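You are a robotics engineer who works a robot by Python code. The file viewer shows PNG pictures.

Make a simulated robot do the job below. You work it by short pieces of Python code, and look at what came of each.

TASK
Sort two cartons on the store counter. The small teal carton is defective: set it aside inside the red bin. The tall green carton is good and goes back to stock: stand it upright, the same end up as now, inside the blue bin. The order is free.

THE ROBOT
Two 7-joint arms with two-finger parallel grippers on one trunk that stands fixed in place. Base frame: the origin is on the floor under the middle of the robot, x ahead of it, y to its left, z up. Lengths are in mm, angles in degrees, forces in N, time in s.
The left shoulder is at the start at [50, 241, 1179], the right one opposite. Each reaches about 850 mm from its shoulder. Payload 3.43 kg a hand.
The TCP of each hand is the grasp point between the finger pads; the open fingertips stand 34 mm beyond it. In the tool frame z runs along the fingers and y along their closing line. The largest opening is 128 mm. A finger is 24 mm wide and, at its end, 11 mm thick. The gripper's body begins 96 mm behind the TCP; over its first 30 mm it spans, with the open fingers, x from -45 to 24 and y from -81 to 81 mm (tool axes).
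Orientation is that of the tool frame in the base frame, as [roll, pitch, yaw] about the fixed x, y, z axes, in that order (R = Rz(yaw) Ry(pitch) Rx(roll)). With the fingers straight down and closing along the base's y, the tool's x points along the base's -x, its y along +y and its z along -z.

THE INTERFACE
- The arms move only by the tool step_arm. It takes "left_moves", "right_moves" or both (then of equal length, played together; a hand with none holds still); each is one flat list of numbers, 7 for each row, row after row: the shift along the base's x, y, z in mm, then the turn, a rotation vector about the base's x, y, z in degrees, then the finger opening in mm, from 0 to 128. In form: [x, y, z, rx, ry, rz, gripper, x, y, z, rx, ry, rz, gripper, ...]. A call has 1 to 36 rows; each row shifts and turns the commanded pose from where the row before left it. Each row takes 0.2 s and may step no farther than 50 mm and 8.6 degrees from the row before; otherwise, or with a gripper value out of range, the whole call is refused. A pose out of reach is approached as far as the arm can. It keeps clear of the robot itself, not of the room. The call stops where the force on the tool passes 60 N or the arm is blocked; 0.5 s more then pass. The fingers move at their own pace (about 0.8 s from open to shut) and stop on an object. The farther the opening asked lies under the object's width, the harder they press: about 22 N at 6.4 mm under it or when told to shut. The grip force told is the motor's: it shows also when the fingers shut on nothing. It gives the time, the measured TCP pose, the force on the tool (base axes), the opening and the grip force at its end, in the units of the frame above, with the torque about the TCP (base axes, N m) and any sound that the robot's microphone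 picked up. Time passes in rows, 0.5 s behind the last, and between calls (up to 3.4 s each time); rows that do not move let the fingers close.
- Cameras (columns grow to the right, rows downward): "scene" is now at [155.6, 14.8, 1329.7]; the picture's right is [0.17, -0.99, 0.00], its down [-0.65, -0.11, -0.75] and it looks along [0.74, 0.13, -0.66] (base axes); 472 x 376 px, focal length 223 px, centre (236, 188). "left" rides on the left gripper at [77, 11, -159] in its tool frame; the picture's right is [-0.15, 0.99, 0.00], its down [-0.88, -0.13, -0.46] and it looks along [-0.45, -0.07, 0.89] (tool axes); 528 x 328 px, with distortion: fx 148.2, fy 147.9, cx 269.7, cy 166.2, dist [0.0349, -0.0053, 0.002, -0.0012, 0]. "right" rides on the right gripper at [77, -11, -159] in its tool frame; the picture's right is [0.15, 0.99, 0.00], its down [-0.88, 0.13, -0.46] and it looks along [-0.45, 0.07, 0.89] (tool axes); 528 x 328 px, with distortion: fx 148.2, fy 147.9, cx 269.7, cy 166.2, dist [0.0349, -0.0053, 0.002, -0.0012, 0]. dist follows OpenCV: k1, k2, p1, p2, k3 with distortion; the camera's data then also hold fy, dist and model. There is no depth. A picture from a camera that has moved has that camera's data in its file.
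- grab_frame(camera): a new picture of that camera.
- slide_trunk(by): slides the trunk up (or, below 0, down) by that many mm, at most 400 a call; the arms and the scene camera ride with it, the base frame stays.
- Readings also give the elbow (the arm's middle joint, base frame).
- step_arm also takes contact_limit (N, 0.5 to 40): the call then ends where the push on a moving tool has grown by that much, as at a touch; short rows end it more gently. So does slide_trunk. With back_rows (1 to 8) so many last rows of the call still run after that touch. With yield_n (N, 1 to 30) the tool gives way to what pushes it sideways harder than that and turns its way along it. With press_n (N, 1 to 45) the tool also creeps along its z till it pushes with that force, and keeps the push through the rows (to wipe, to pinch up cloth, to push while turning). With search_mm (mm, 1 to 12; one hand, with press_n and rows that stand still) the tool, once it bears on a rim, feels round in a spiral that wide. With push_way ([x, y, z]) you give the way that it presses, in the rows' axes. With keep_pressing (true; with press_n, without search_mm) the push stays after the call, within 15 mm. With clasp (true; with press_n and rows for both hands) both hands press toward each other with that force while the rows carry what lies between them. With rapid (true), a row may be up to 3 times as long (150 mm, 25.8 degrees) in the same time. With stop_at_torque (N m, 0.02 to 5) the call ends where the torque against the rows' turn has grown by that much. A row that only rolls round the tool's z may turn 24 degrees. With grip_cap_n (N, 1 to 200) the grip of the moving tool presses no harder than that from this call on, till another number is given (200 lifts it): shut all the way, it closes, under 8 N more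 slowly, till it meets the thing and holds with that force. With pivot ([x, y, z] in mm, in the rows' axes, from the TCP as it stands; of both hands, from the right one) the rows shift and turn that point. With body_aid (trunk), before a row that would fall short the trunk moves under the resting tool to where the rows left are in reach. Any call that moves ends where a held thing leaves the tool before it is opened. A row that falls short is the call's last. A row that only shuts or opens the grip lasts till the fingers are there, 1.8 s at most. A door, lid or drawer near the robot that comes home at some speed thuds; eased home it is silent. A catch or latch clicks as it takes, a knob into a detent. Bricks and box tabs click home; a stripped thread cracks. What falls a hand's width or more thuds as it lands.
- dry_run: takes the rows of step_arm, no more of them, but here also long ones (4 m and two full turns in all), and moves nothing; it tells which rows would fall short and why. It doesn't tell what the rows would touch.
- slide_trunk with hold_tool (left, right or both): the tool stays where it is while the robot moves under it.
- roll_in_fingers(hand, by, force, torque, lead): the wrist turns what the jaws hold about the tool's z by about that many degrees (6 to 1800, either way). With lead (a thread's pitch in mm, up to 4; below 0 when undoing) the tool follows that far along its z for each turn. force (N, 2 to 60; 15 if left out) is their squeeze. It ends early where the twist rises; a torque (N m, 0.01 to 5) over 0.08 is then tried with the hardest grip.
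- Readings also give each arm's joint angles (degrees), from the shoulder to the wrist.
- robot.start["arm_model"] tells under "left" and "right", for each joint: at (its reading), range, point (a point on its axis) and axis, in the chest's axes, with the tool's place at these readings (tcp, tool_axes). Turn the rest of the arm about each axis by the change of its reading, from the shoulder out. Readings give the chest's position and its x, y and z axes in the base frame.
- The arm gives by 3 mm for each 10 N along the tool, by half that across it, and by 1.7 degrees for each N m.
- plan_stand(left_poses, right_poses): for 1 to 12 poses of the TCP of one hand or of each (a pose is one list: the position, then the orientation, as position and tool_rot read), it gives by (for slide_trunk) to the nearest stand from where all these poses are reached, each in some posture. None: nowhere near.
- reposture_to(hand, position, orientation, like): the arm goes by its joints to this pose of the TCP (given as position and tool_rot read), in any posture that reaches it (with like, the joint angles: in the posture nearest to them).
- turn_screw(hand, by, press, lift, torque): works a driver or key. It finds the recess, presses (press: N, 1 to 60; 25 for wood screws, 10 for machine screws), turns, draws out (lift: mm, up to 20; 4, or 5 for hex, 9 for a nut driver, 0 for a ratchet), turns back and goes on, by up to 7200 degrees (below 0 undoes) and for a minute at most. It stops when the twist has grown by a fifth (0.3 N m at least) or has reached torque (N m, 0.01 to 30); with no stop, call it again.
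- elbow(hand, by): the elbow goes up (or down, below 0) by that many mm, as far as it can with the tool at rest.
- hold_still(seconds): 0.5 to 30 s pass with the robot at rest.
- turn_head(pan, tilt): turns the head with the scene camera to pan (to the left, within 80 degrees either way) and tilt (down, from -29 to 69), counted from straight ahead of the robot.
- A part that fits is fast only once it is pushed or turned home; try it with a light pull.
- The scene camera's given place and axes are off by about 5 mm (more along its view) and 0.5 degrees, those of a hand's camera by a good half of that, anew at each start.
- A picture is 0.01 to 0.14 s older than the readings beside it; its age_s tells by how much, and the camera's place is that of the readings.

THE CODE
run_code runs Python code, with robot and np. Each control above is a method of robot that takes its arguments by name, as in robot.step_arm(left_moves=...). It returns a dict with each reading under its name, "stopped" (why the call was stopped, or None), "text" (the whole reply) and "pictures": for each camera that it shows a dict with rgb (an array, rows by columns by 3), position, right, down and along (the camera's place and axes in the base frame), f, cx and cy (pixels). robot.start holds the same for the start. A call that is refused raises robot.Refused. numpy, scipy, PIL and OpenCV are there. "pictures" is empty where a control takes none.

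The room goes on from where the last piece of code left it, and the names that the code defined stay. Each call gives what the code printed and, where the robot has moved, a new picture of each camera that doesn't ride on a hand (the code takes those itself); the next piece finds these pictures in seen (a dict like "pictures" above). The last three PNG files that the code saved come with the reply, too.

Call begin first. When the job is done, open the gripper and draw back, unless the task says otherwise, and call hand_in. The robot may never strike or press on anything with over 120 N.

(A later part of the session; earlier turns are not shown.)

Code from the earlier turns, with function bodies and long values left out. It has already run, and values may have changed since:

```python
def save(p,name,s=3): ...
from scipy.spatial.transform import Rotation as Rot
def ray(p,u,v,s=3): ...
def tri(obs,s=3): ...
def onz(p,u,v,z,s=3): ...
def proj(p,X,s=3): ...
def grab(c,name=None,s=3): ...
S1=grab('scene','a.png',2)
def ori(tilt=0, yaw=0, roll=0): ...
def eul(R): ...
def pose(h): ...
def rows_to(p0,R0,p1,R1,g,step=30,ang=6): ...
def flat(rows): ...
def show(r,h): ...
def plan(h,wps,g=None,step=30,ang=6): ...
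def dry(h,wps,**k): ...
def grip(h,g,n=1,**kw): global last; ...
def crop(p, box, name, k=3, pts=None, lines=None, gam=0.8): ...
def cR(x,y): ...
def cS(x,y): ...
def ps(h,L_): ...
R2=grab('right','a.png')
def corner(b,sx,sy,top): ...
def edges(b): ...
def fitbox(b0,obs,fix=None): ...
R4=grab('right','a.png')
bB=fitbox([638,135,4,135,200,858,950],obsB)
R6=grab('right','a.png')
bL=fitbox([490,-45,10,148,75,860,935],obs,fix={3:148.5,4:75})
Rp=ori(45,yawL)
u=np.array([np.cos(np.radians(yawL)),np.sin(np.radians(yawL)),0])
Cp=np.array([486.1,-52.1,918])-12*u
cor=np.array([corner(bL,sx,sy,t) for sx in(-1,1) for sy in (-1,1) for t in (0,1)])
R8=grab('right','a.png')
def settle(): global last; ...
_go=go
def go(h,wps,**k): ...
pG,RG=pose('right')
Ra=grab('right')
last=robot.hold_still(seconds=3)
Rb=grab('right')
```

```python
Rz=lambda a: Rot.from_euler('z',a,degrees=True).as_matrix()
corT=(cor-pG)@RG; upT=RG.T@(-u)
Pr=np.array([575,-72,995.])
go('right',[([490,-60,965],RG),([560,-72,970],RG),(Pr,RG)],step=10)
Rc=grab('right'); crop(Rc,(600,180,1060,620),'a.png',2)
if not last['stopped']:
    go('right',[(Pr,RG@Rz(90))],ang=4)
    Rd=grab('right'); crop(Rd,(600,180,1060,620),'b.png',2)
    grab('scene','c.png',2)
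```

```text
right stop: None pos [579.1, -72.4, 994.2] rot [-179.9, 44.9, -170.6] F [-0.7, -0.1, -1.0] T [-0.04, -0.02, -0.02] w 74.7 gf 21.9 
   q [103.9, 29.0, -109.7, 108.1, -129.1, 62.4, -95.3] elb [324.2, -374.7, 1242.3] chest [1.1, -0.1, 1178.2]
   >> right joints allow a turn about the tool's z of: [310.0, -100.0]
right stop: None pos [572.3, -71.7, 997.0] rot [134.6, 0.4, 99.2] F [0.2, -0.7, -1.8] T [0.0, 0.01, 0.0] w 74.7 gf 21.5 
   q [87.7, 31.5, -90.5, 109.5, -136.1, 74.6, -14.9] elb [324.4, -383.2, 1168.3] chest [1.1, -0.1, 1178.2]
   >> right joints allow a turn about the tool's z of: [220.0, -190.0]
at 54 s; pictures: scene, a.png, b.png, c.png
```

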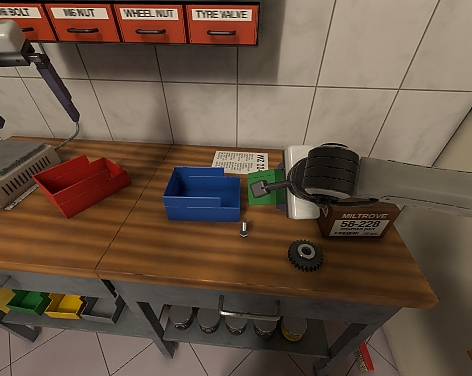

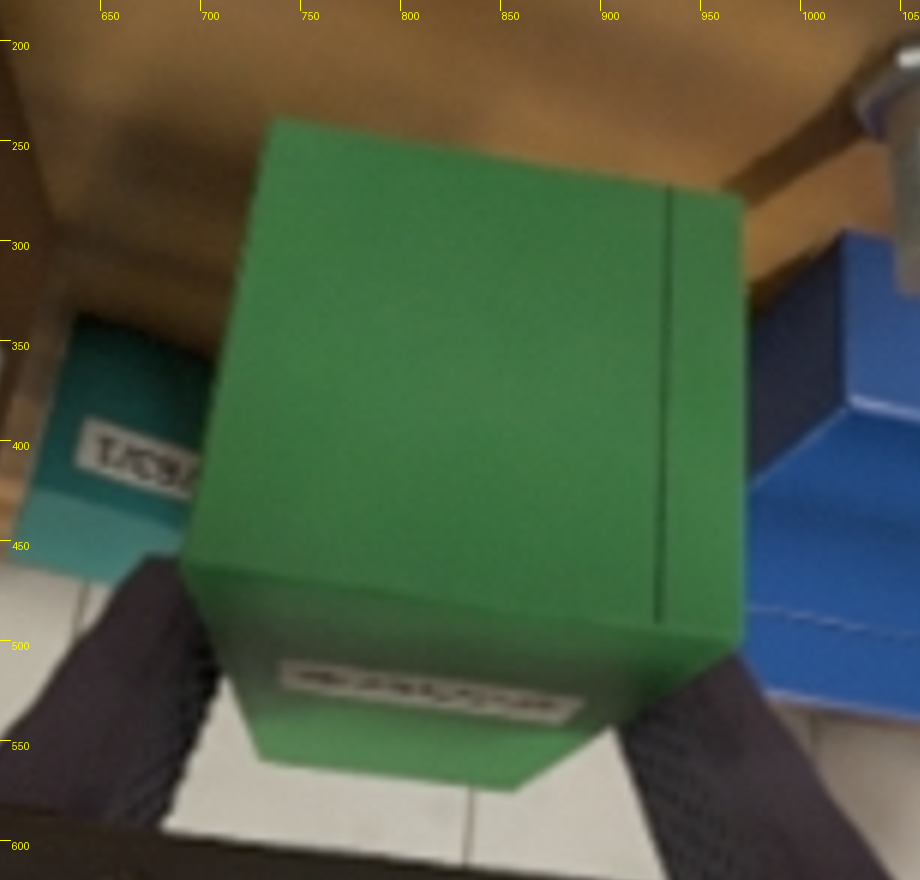

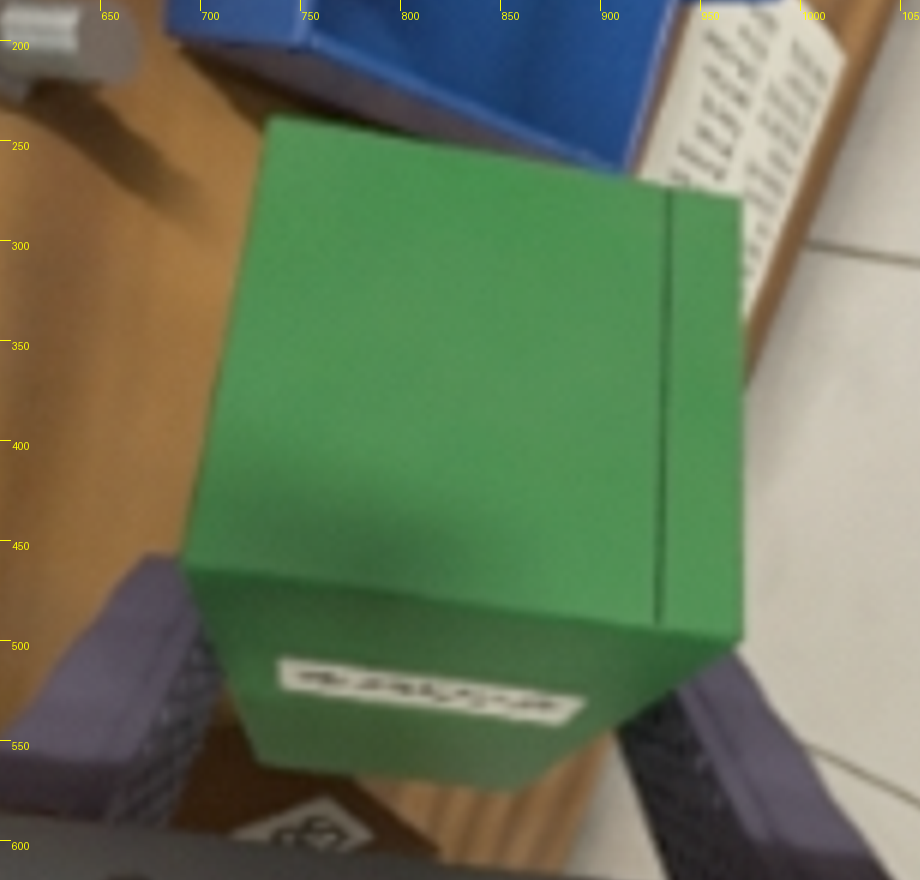

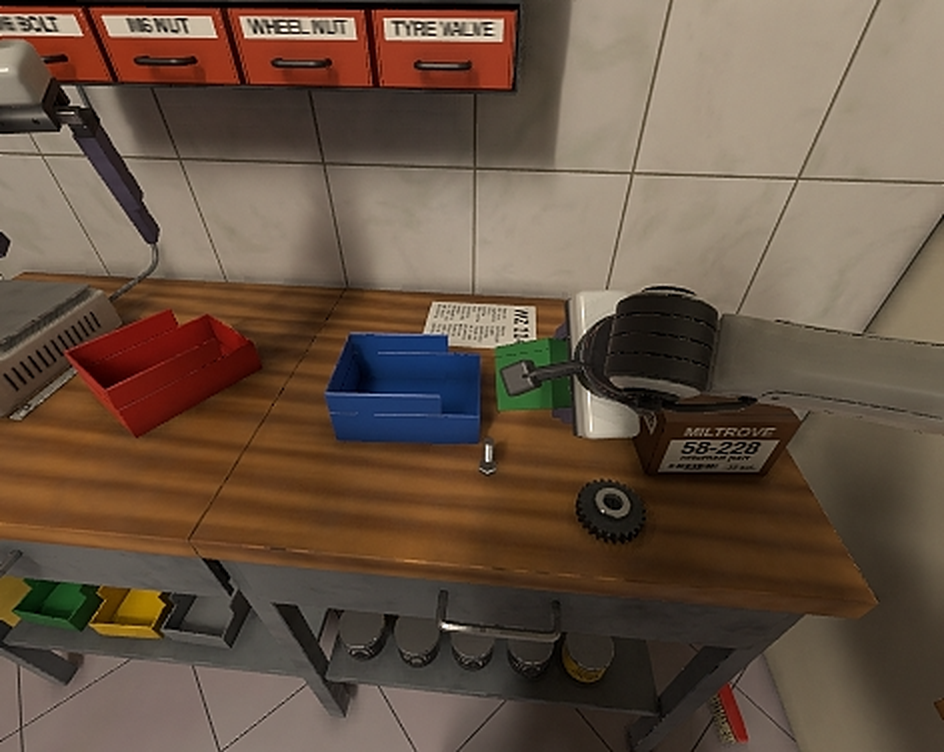

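```python
def align(R,vT,target=(0,0,1)):
    v=R@vT; ax=np.cross(v,target); ang=np.arctan2(np.linalg.norm(ax),np.dot(v,target))
    return Rot.from_rotvec(ax/ (np.linalg.norm(ax)+1e-12)*ang).as_matrix()@R
RU=align(RG@Rz(180),upT)
go('right',[(Pr,RU)],ang=4)
Re=grab('right','a.png',2); crop(Re,(600,180,1060,620),'b.png',2)
grab('scene','c.png',3)
p,R=pose('right'); print(R@upT, (corT@R.T+p).round())
```

```text
right stop: None pos [572.7, -72.4, 995.2] rot [-179.6, -45.2, 9.6] F [-0.5, 0.0, -0.6] T [0.0, 0.05, 0.0] w 74.7 gf 22.2 
   q [68.4, 29.0, -68.0, 109.2, -144.7, 84.4, 60.8] elb [312.2, -374.8, 1083.0] chest [1.1, -0.2, 1178.2]
   >> right joints allow a turn about the tool's z of: [130.0, -280.0]
[-0.00445194 -0.00503078  0.99997744] [[ 622.  -25. 1057.]
 [ 548.  -38. 1056.]
 [ 635.  -99. 1056.]
 [ 561. -112. 1056.]
 [ 623.  -25.  908.]
 [ 549.  -37.  908.]
 [ 635.  -99.  908.]
 [ 561. -111.  908.]]
at 59 s; pictures: scene, a.png, b.png, c.png
```

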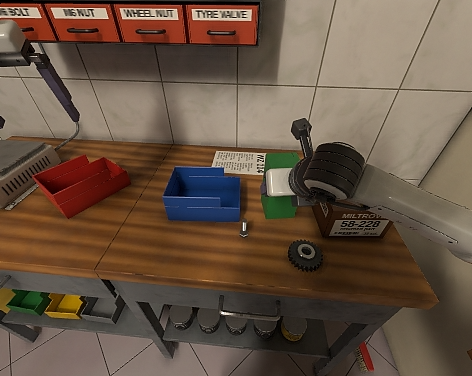

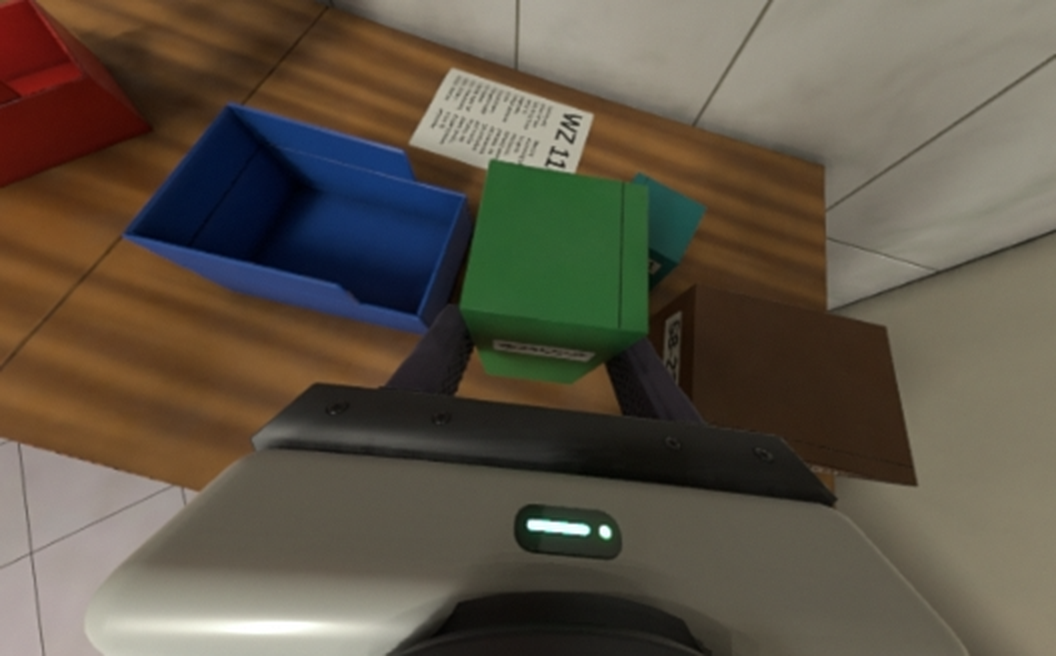

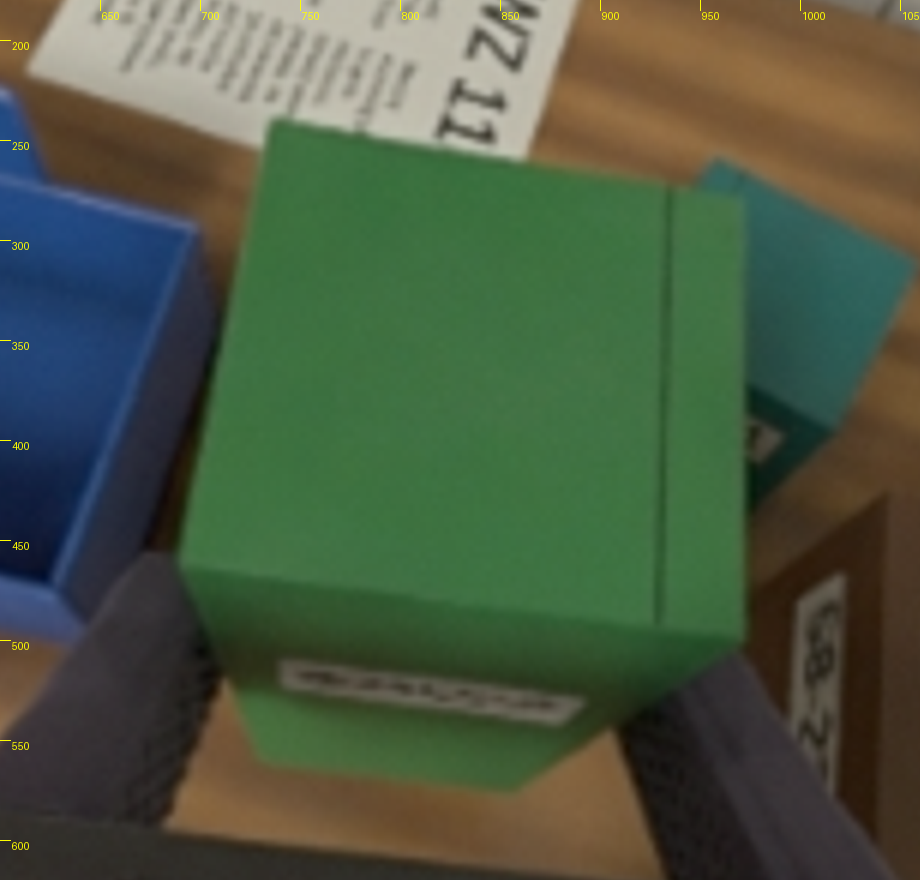

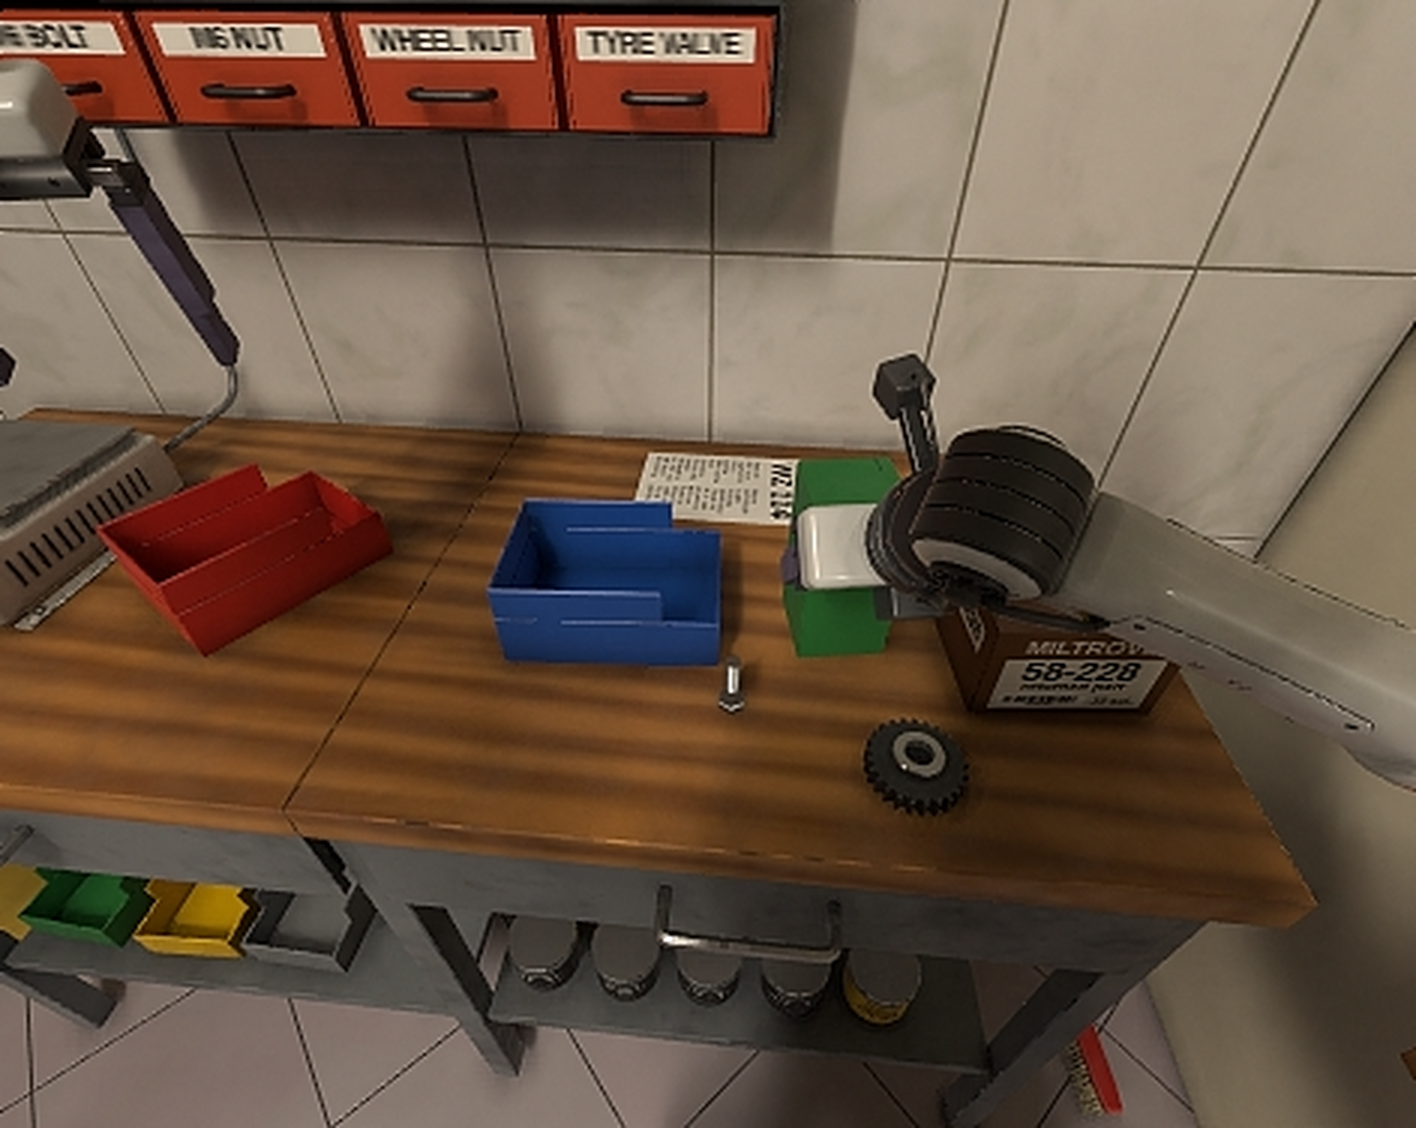

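```python
print('shelf pot',onz(S1,835,620,884,2))
RB=Rz(-4.5)@RU
cT=corT.mean(0)
off=RB@cT; print(off)
PB=np.array([638-off[0],130-off[1],1055])
W=[([PB[0]-5,-72,1055],RU),(PB,RB)]
dry('right',W+[([PB[0],PB[1],948],RB)],step=25)
go('right',W,step=12)
Rf=grab('right','a.png',2); grab('left','b.png',2)
p,R=pose('right'); print(R@upT, (corT@R.T+p).round())
crop(Rf,(450,100,1250,620),'c.png',2,lines=edges(bB))
```

```text
shelf pot [ 193.6 -595.9  884. ]
[ 19.26263963   2.44590848 -13.19112893]
16 every row is in reach
right stop: None pos [620.0, 126.5, 1056.0] rot [-179.9, -44.9, 4.8] F [1.0, 0.4, -1.4] T [0.0, 0.0, 0.02] w 74.7 gf 22.7 
   q [85.3, -11.0, -75.3, 63.8, -142.5, 83.6, 66.1] elb [348.0, -159.0, 1165.7] chest [0.1, -0.1, 1184.7]
   >> right joints allow a turn about the tool's z of: [120.0, -250.0]
[ 4.12117372e-05 -5.07372898e-04  9.99999870e-01] [[ 674.  169. 1117.]
 [ 599.  163. 1117.]
 [ 680.   95. 1117.]
 [ 605.   89. 1117.]
 [ 674.  169.  969.]
 [ 599.  163.  969.]
 [ 680.   95.  969.]
 [ 605.   88.  969.]]
at 65 s; pictures: scene, a.png, b.png, c.png
```

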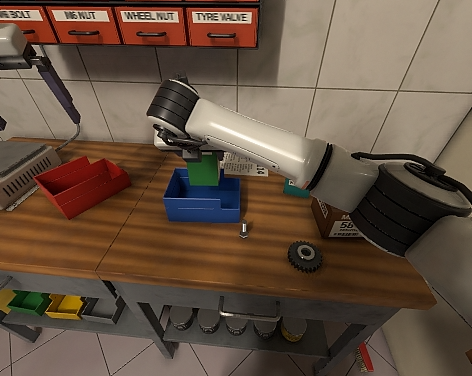

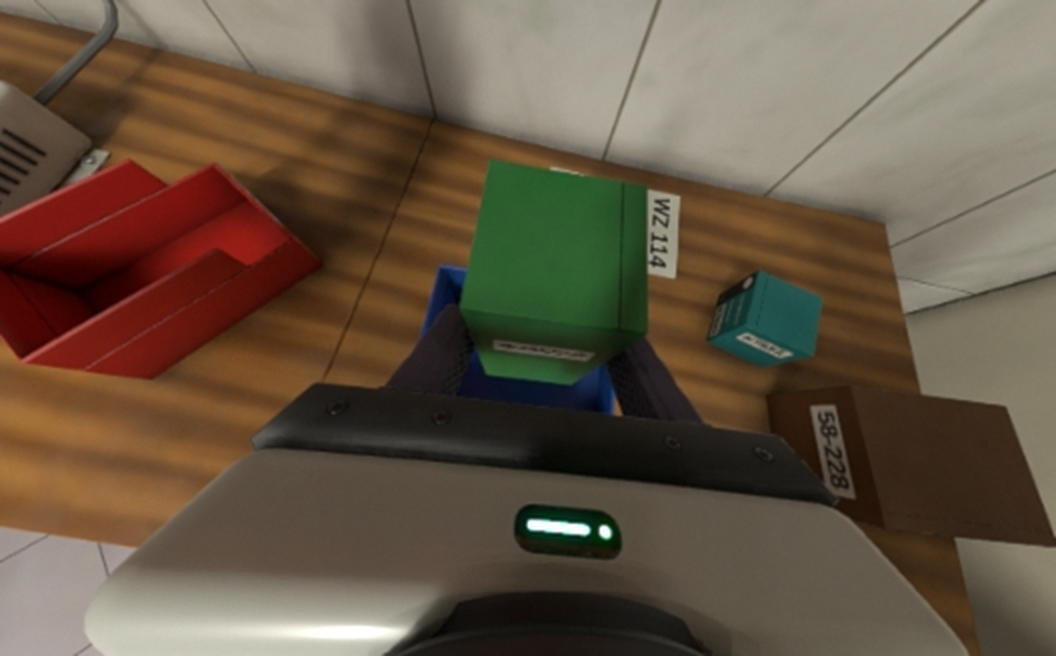

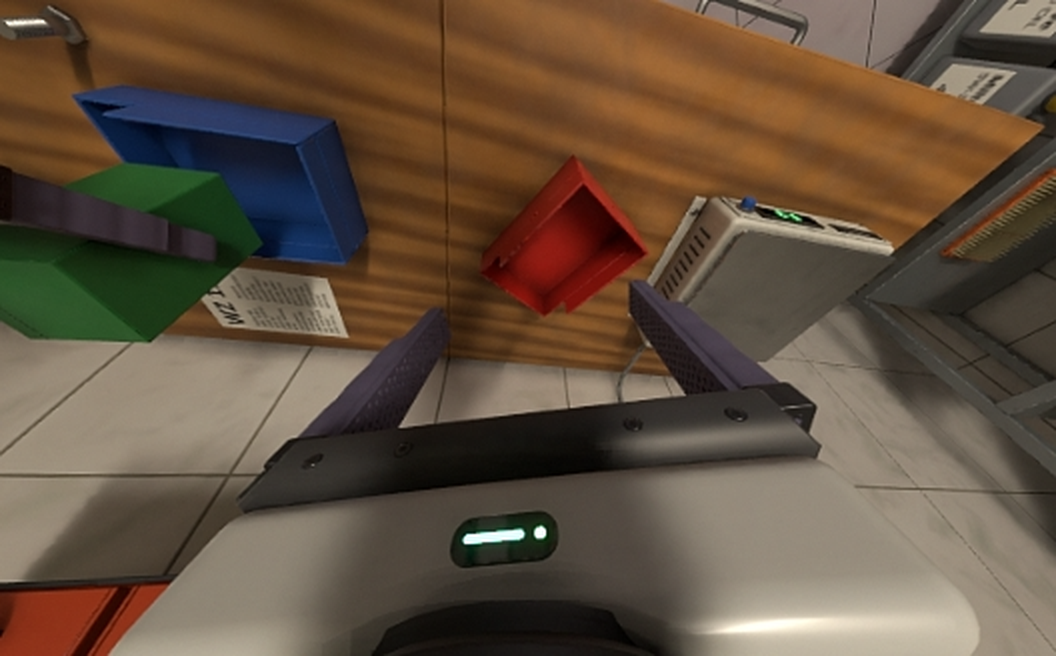

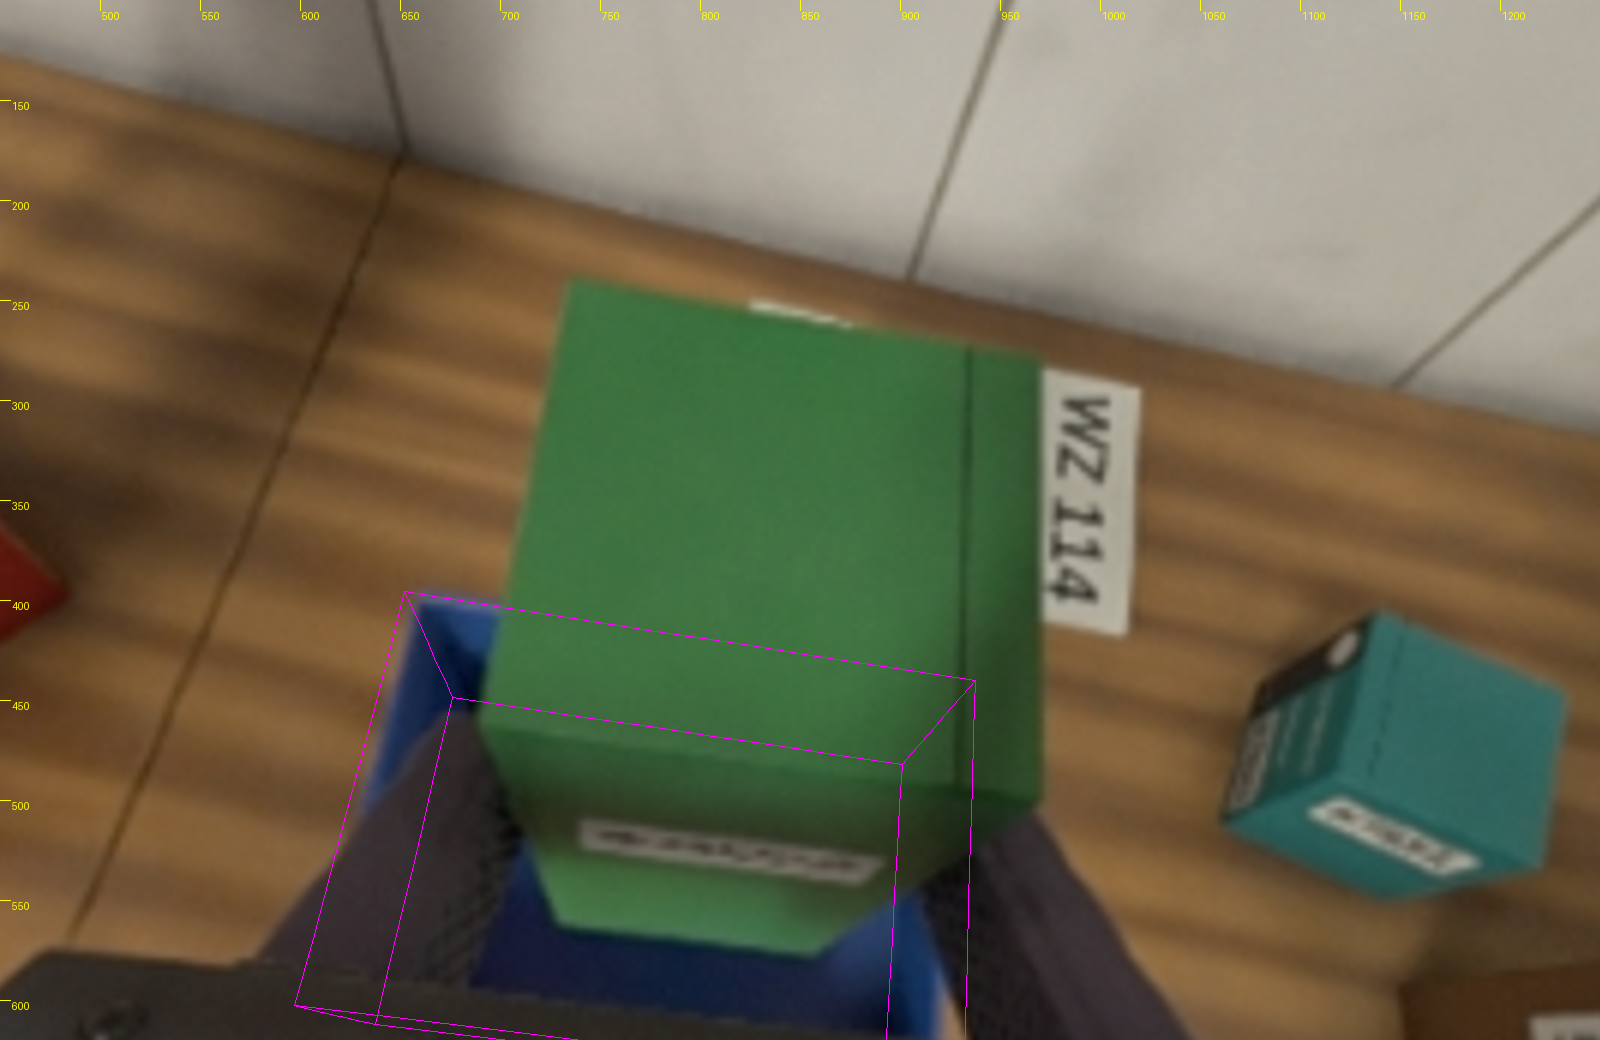

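```python
go('right',[([PB[0],PB[1],965],RB)],step=12,contact_limit=4)
if not last['stopped']:
    go('right',[([PB[0],PB[1],940],RB)],step=2,contact_limit=3)
last=robot.hold_still(seconds=1); show(last,'right')
p,R=pose('right'); print(R@upT, (corT@R.T+p).round())
grab('right','a.png',2); grab('left','b.png',2)
```

```text
right stop: None pos [618.9, 128.3, 964.1] rot [-179.9, -44.9, 4.8] F [-0.5, -0.1, -1.9] T [0.0, 0.06, 0.04] w 74.7 gf 21.9 
   q [78.6, -10.2, -84.5, 63.4, -145.9, 75.8, 72.9] elb [343.0, -167.0, 1125.5] chest [0.4, 0.2, 1185.2]
   >> right joints allow a turn about the tool's z of: [110.0, -260.0]
right stop: stopped in row 9 (right hand): the force on the tool changed by as much as was asked; the commanded pose now lies on the row's line, as far along as the tool got pos [619.8, 129.0, 951.5] rot [179.9, -44.9, 4.9] F [0.2, -0.2, -0.4] T [-0.09, -0.01, 0.02] w 74.7 gf 22.1 
   q [79.7, -10.2, -88.3, 62.8, -143.8, 73.6, 75.1] elb [346.6, -166.3, 1129.5] chest [0.2, 0.2, 1184.8]
   >> right joints allow a turn about the tool's z of: [110.0, -240.0]
   >> stopped in row 9 (right hand): the force on the tool changed by as much as was asked; the commanded pose now lies on the row's line, as far along as the tool got
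right stop: None pos [619.2, 129.0, 952.3] rot [-180.0, -45.0, 4.9] F [1.2, 0.0, 0.2] T [-0.02, 0.0, 0.03] w 74.7 gf 22.3 
   q [79.6, -10.0, -88.2, 63.2, -143.8, 73.8, 75.3] elb [346.6, -166.3, 1129.5] chest [0.2, 0.2, 1184.9]
[-1.80231803e-03  5.75400416e-04  9.99998210e-01] [[ 673.  172. 1013.]
 [ 598.  166. 1013.]
 [ 679.   97. 1014.]
 [ 604.   91. 1013.]
 [ 673.  172.  865.]
 [ 598.  166.  865.]
 [ 679.   97.  865.]
 [ 604.   91.  865.]]
at 73 s; pictures: scene, a.png, b.png
```

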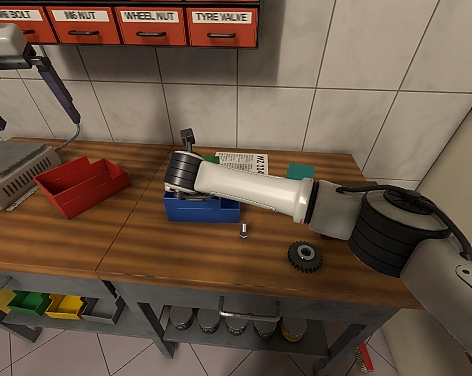

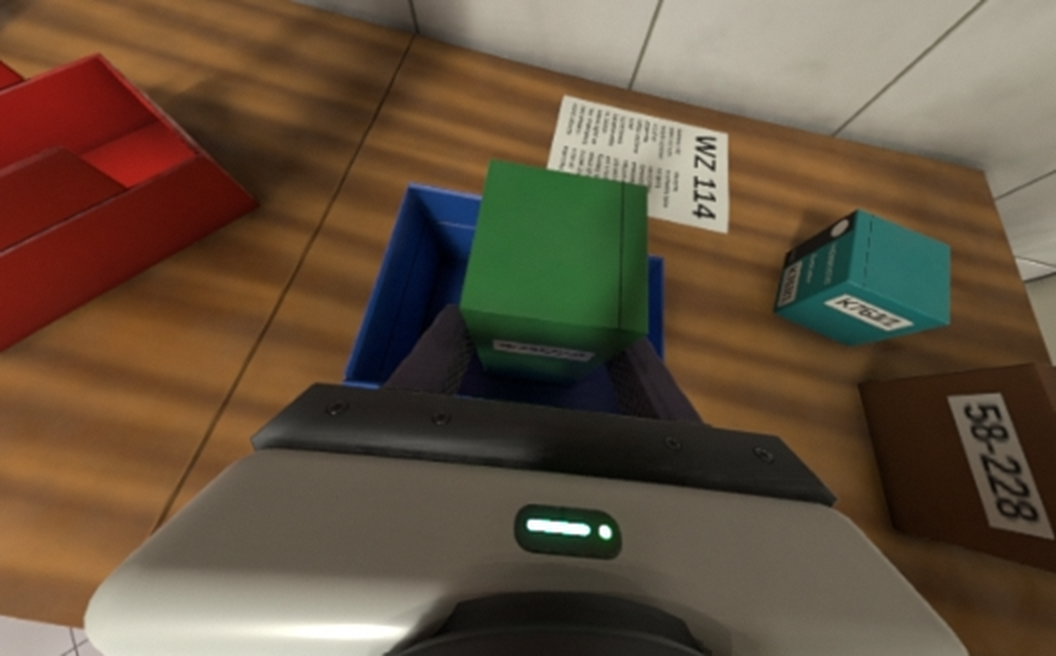

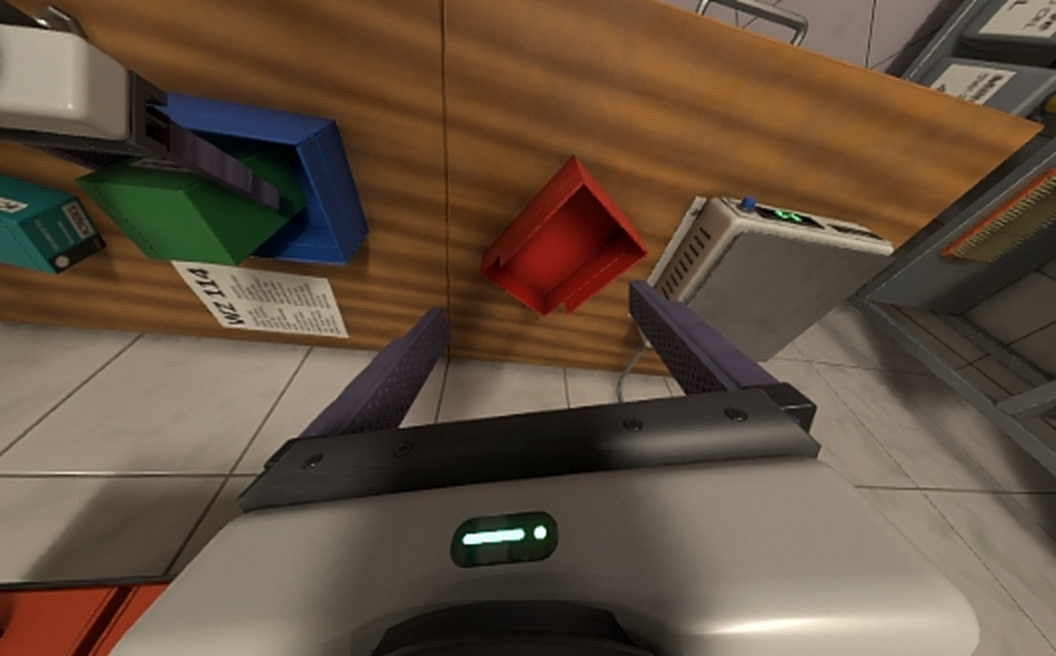

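```python
grip('right',82,2); grip('right',104,3)
p,R=pose('right')
go('right',[(p-60*R[:,2]+[0,0,20],R),(p-120*R[:,2]+[0,0,50],R)],step=12,contact_limit=5)
Rg2=grab('right','a.png',2); grab('left','b.png',2)
```

```text
right stop: None pos [619.1, 129.0, 952.3] rot [-180.0, -45.0, 4.9] F [0.0, -0.5, 1.0] T [0.05, 0.0, -0.03] w 82.0 gf 0.1 
   q [79.6, -10.1, -88.3, 63.2, -143.8, 73.8, 75.3] elb [346.6, -166.3, 1129.5] chest [0.2, 0.2, 1184.9]
   >> right joints allow a turn about the tool's z of: [110.0, -240.0]
right stop: None pos [619.2, 128.9, 952.3] rot [-180.0, -45.0, 4.9] F [-0.7, 0.6, -0.1] T [0.01, 0.0, -0.01] w 103.9 gf 0.1 
   q [79.6, -10.0, -88.3, 63.2, -143.8, 73.8, 75.3] elb [346.6, -166.3, 1129.5] chest [0.2, 0.2, 1184.9]
   >> right joints allow a turn about the tool's z of: [110.0, -240.0]
right stop: None pos [534.8, 120.0, 1085.2] rot [-179.9, -45.0, 4.9] F [0.7, -0.1, -0.3] T [0.0, 0.02, -0.01] w 103.9 gf 0.0 
   q [90.9, -6.0, -78.6, 85.4, -135.1, 95.5, 79.5] elb [358.6, -189.4, 1190.1] chest [0.2, 0.2, 1184.9]
   >> right joints allow a turn about the tool's z of: [110.0, -260.0]
at 83 s; pictures: scene, a.png, b.png
```

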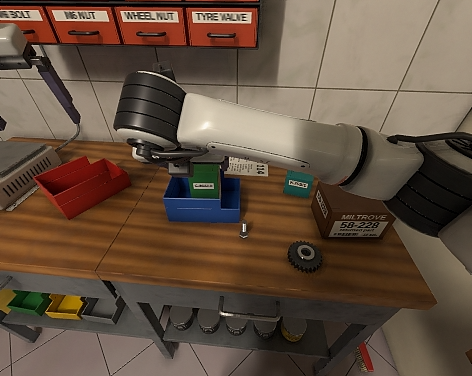

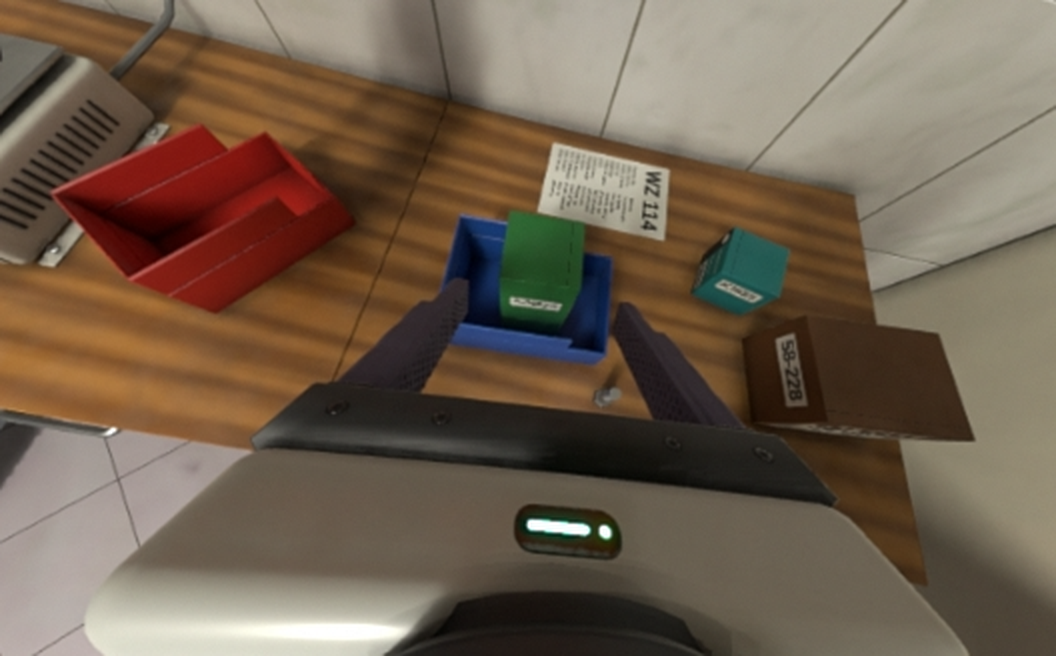

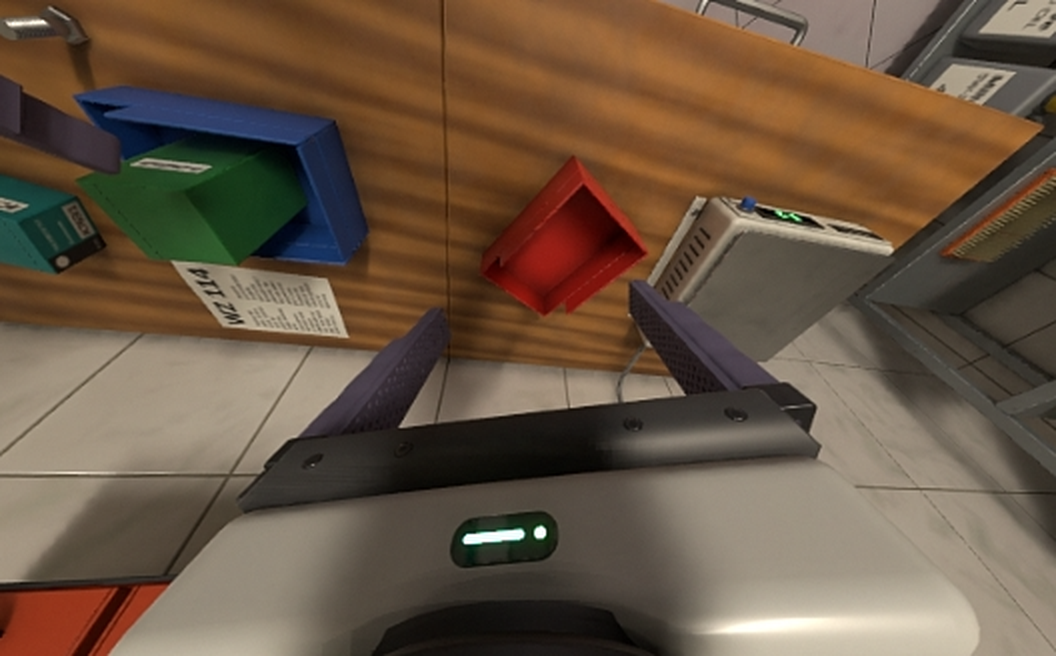

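```python
obsT=[((-1,-1,1),cR(218,757)),((1,-1,1),cR(135,978)),((1,1,1),cR(400,1065)),((-1,-1,0),cR(255,622)),((-1,1,1),cR(503,858)),
((1,1,1),(Rf,450+1378/2,100+611/2)),((1,-1,1),(Rf,450+1568/2,100+693/2)),((-1,-1,1),(Rf,450+1544/2,100+866/2)),((-1,1,1),(Rf,450+1333/2,100+780/2)),((-1,1,0),(Rf,450+1221/2,100+823/2)),((-1,-1,0),(Rf,450+1390/2,100+901/2)),
((-1,-1,0),(R6,592,216)),((-1,1,0),(R6,704,267)),((1,1,1),(R6,665,389)),((1,-1,1),(R6,565,354))]
bT=fitbox([755,-148,-15,78,78,860,930],obsT)
obsW=[((1,1,1),(R6,527,268)),((1,1,0),(R6,579,160)),((1,-1,1),(R6,168,194)),((1,1,1),(R2,662,415)),((-1,1,1),(R2,625,291)),((-1,-1,1),(R2,275,221)),((1,-1,1),(R2,430,379)),((-1,-1,0),(R2,372,103)),
((1,1,1),(Rg2,806*1.5,316*1.5)),((1,-1,1),(Rg2,940*1.5,334*1.5)),((-1,-1,1),(Rg2,975*1.5,441*1.5)),((1,1,0),(Rg2,742*1.5,340*1.5)),((1,1,1),(R4,563,505)),((-1,1,1),(R4,408,338))]
bW=fitbox([605,-260,6,125,155,860,950],obsW)
print([corner(bW,sx,sy,1).round() for sx in(-1,1) for sy in (-1,1)])
crop(Rg2,(980,280,1500,700),'a.png',2.5,lines=edges(bT)+edges(bW))
go('right',[([540,-80,1120],ori(40,0,180))],step=25)
go('right',[([540,-80,1120],ori(40,0,90)),([540,-80,1120],ori(40,0,0))],ang=7)
```

```text
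[ 742.1 -145.3  -13.1   76.5   77.   868.8  935.5] rms 2.41
[ 608.1 -259.7    5.4  118.   156.7  867.2  962.1] rms 3.8
[array([ 557., -343.,  962.]), array([ 542., -187.,  962.]), array([ 674., -332.,  962.]), array([ 659., -176.,  962.])]
right stop: None pos [541.4, -80.1, 1124.0] rot [-179.5, -39.5, -0.2] F [0.1, -0.1, 0.7] T [0.02, -0.01, -0.02] w 103.9 gf 0.1 
   q [90.9, 25.3, -68.4, 106.8, -122.7, 101.3, 71.5] elb [338.1, -354.3, 1195.4] chest [0.2, 0.3, 1184.9]
   >> right joints allow a turn about the tool's z of: [110.0, -250.0]
right stop: None pos [538.5, -79.3, 1119.3] rot [-179.7, 40.0, -179.4] F [0.7, 0.6, -0.1] T [0.02, 0.05, -0.02] w 103.9 gf 0.0 
   q [109.8, 28.4, -91.2, 108.0, -110.3, 85.3, -99.8] elb [315.2, -368.4, 1279.1] chest [0.2, 0.3, 1184.9]
   >> right joints allow a turn about the tool's z of: [290.0, -70.0]
at 92 s; pictures: scene, a.png
```

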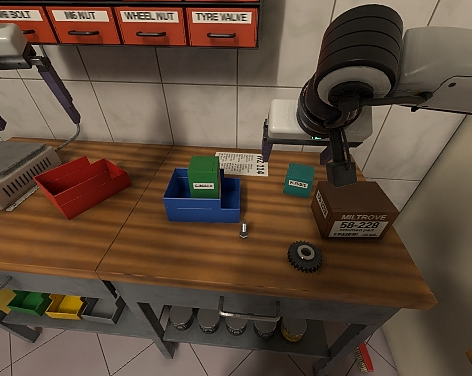

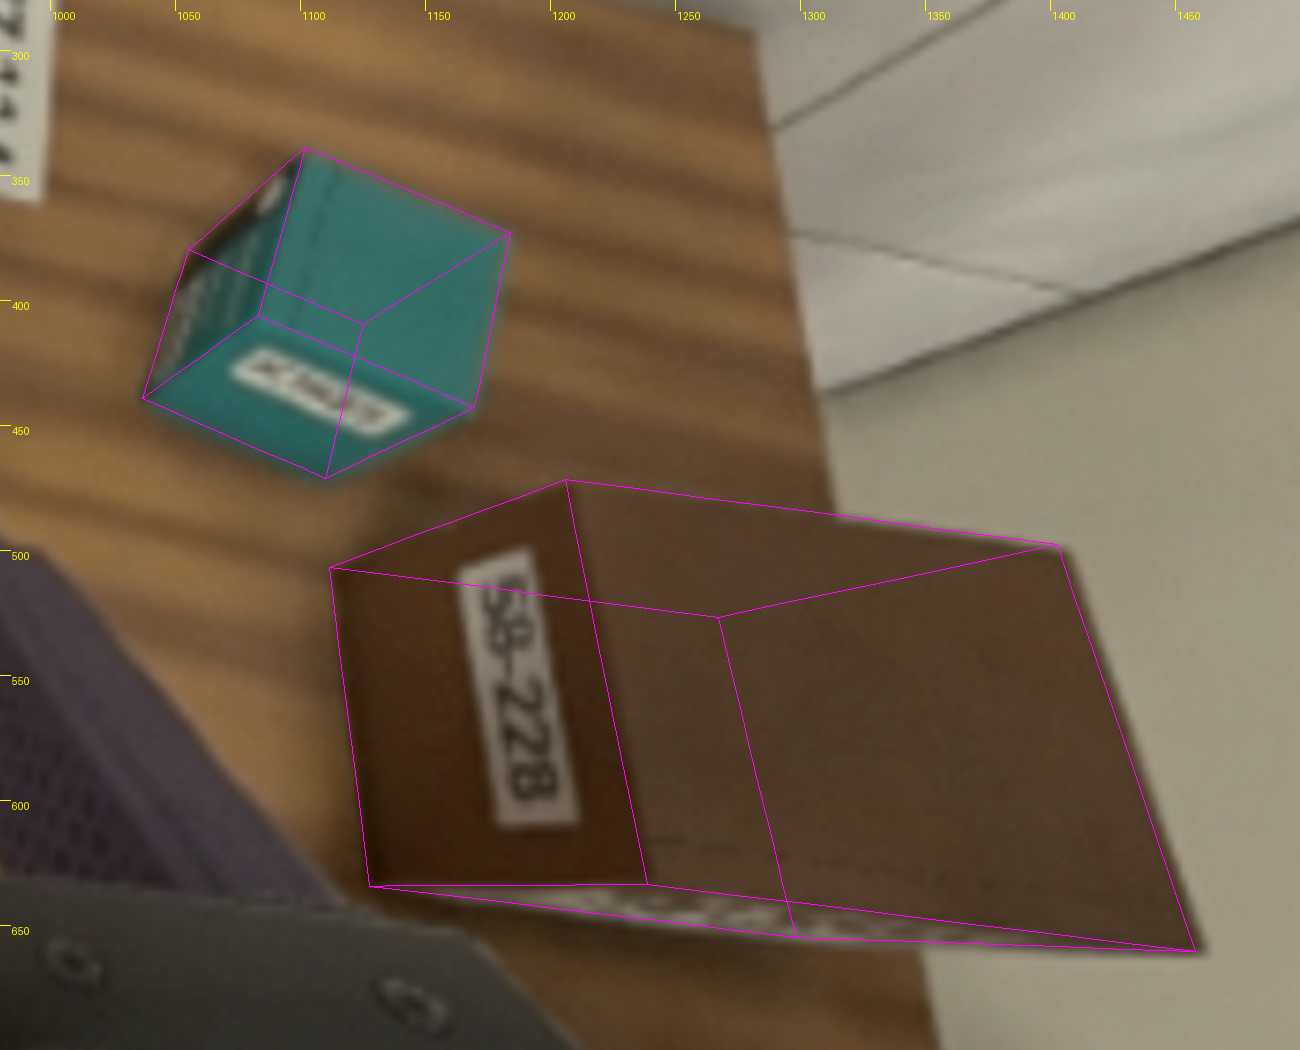

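```python
Ct=np.array([739,-144.5,920.])
for t in (30,33,35,37,40):
    print(t,ps('right',[(Ct,ori(t,-13)),(Ct+[-10,0,90],ori(t,-13))]))
for t in (30,35):
  for sp,yw in (((480,200),20),((480,170),10),((470,240),30),((490,280),30)):
    print(t,sp,yw,'R',ps('right',[(list(sp)+[920],ori(37,yw)),(list(sp)+[1000],ori(37,yw))]),'L',ps('left',[(list(sp)+[910],ori(t,yw)),(list(sp)+[1000],ori(t,yw))]))
```

```text
30 by: None
33 by: None
35 by: 0.0
37 by: 0.0
40 by: 0.0
30 (480, 200) 20 R by: 0.0 L by: 0.0
30 (480, 170) 10 R by: 0.0 L by: 0.0
30 (470, 240) 30 R by: None L by: 0.0
30 (490, 280) 30 R by: None L by: 0.0
35 (480, 200) 20 R by: 0.0 L by: 0.0
35 (480, 170) 10 R by: 0.0 L by: 0.0
35 (470, 240) 30 R by: None L by: 0.0
35 (490, 280) 30 R by: None L by: 0.0
at 92 s; pictures: scene
```

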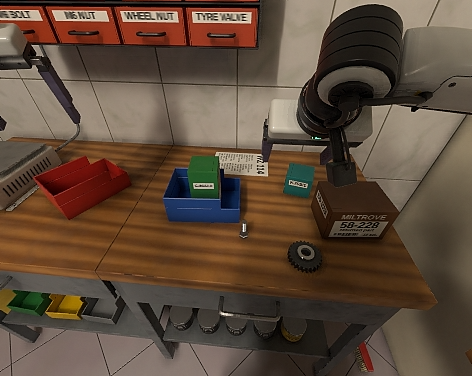

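```python
Rt=ori(37,-13)
dry('right',[(Ct+[-20,5,110],Rt),(Ct+[0,0,50],Rt),(Ct,Rt)])
go('right',[(Ct+[-20,5,110],Rt)],g=100,step=25)
Rh=grab('right','a.png',3); grab('scene','b.png',3)
crop(Rh,(560,200,1060,620),'c.png',2.5,lines=edges(bT)+edges(bW))
```

```text
13 every row is in reach
right stop: None pos [718.5, -139.0, 1027.1] rot [-179.9, 37.1, 166.8] F [0.4, -0.5, 0.1] T [0.01, 0.0, -0.02] w 99.6 gf 0.1 
   q [96.9, 15.0, -96.7, 59.9, -114.6, 70.5, -116.3] elb [349.9, -301.3, 1217.6] chest [0.1, 0.1, 1184.9]
   >> right joints allow a turn about the tool's z of: [310.0, -50.0]
at 95 s; pictures: scene, a.png, b.png, c.png
```

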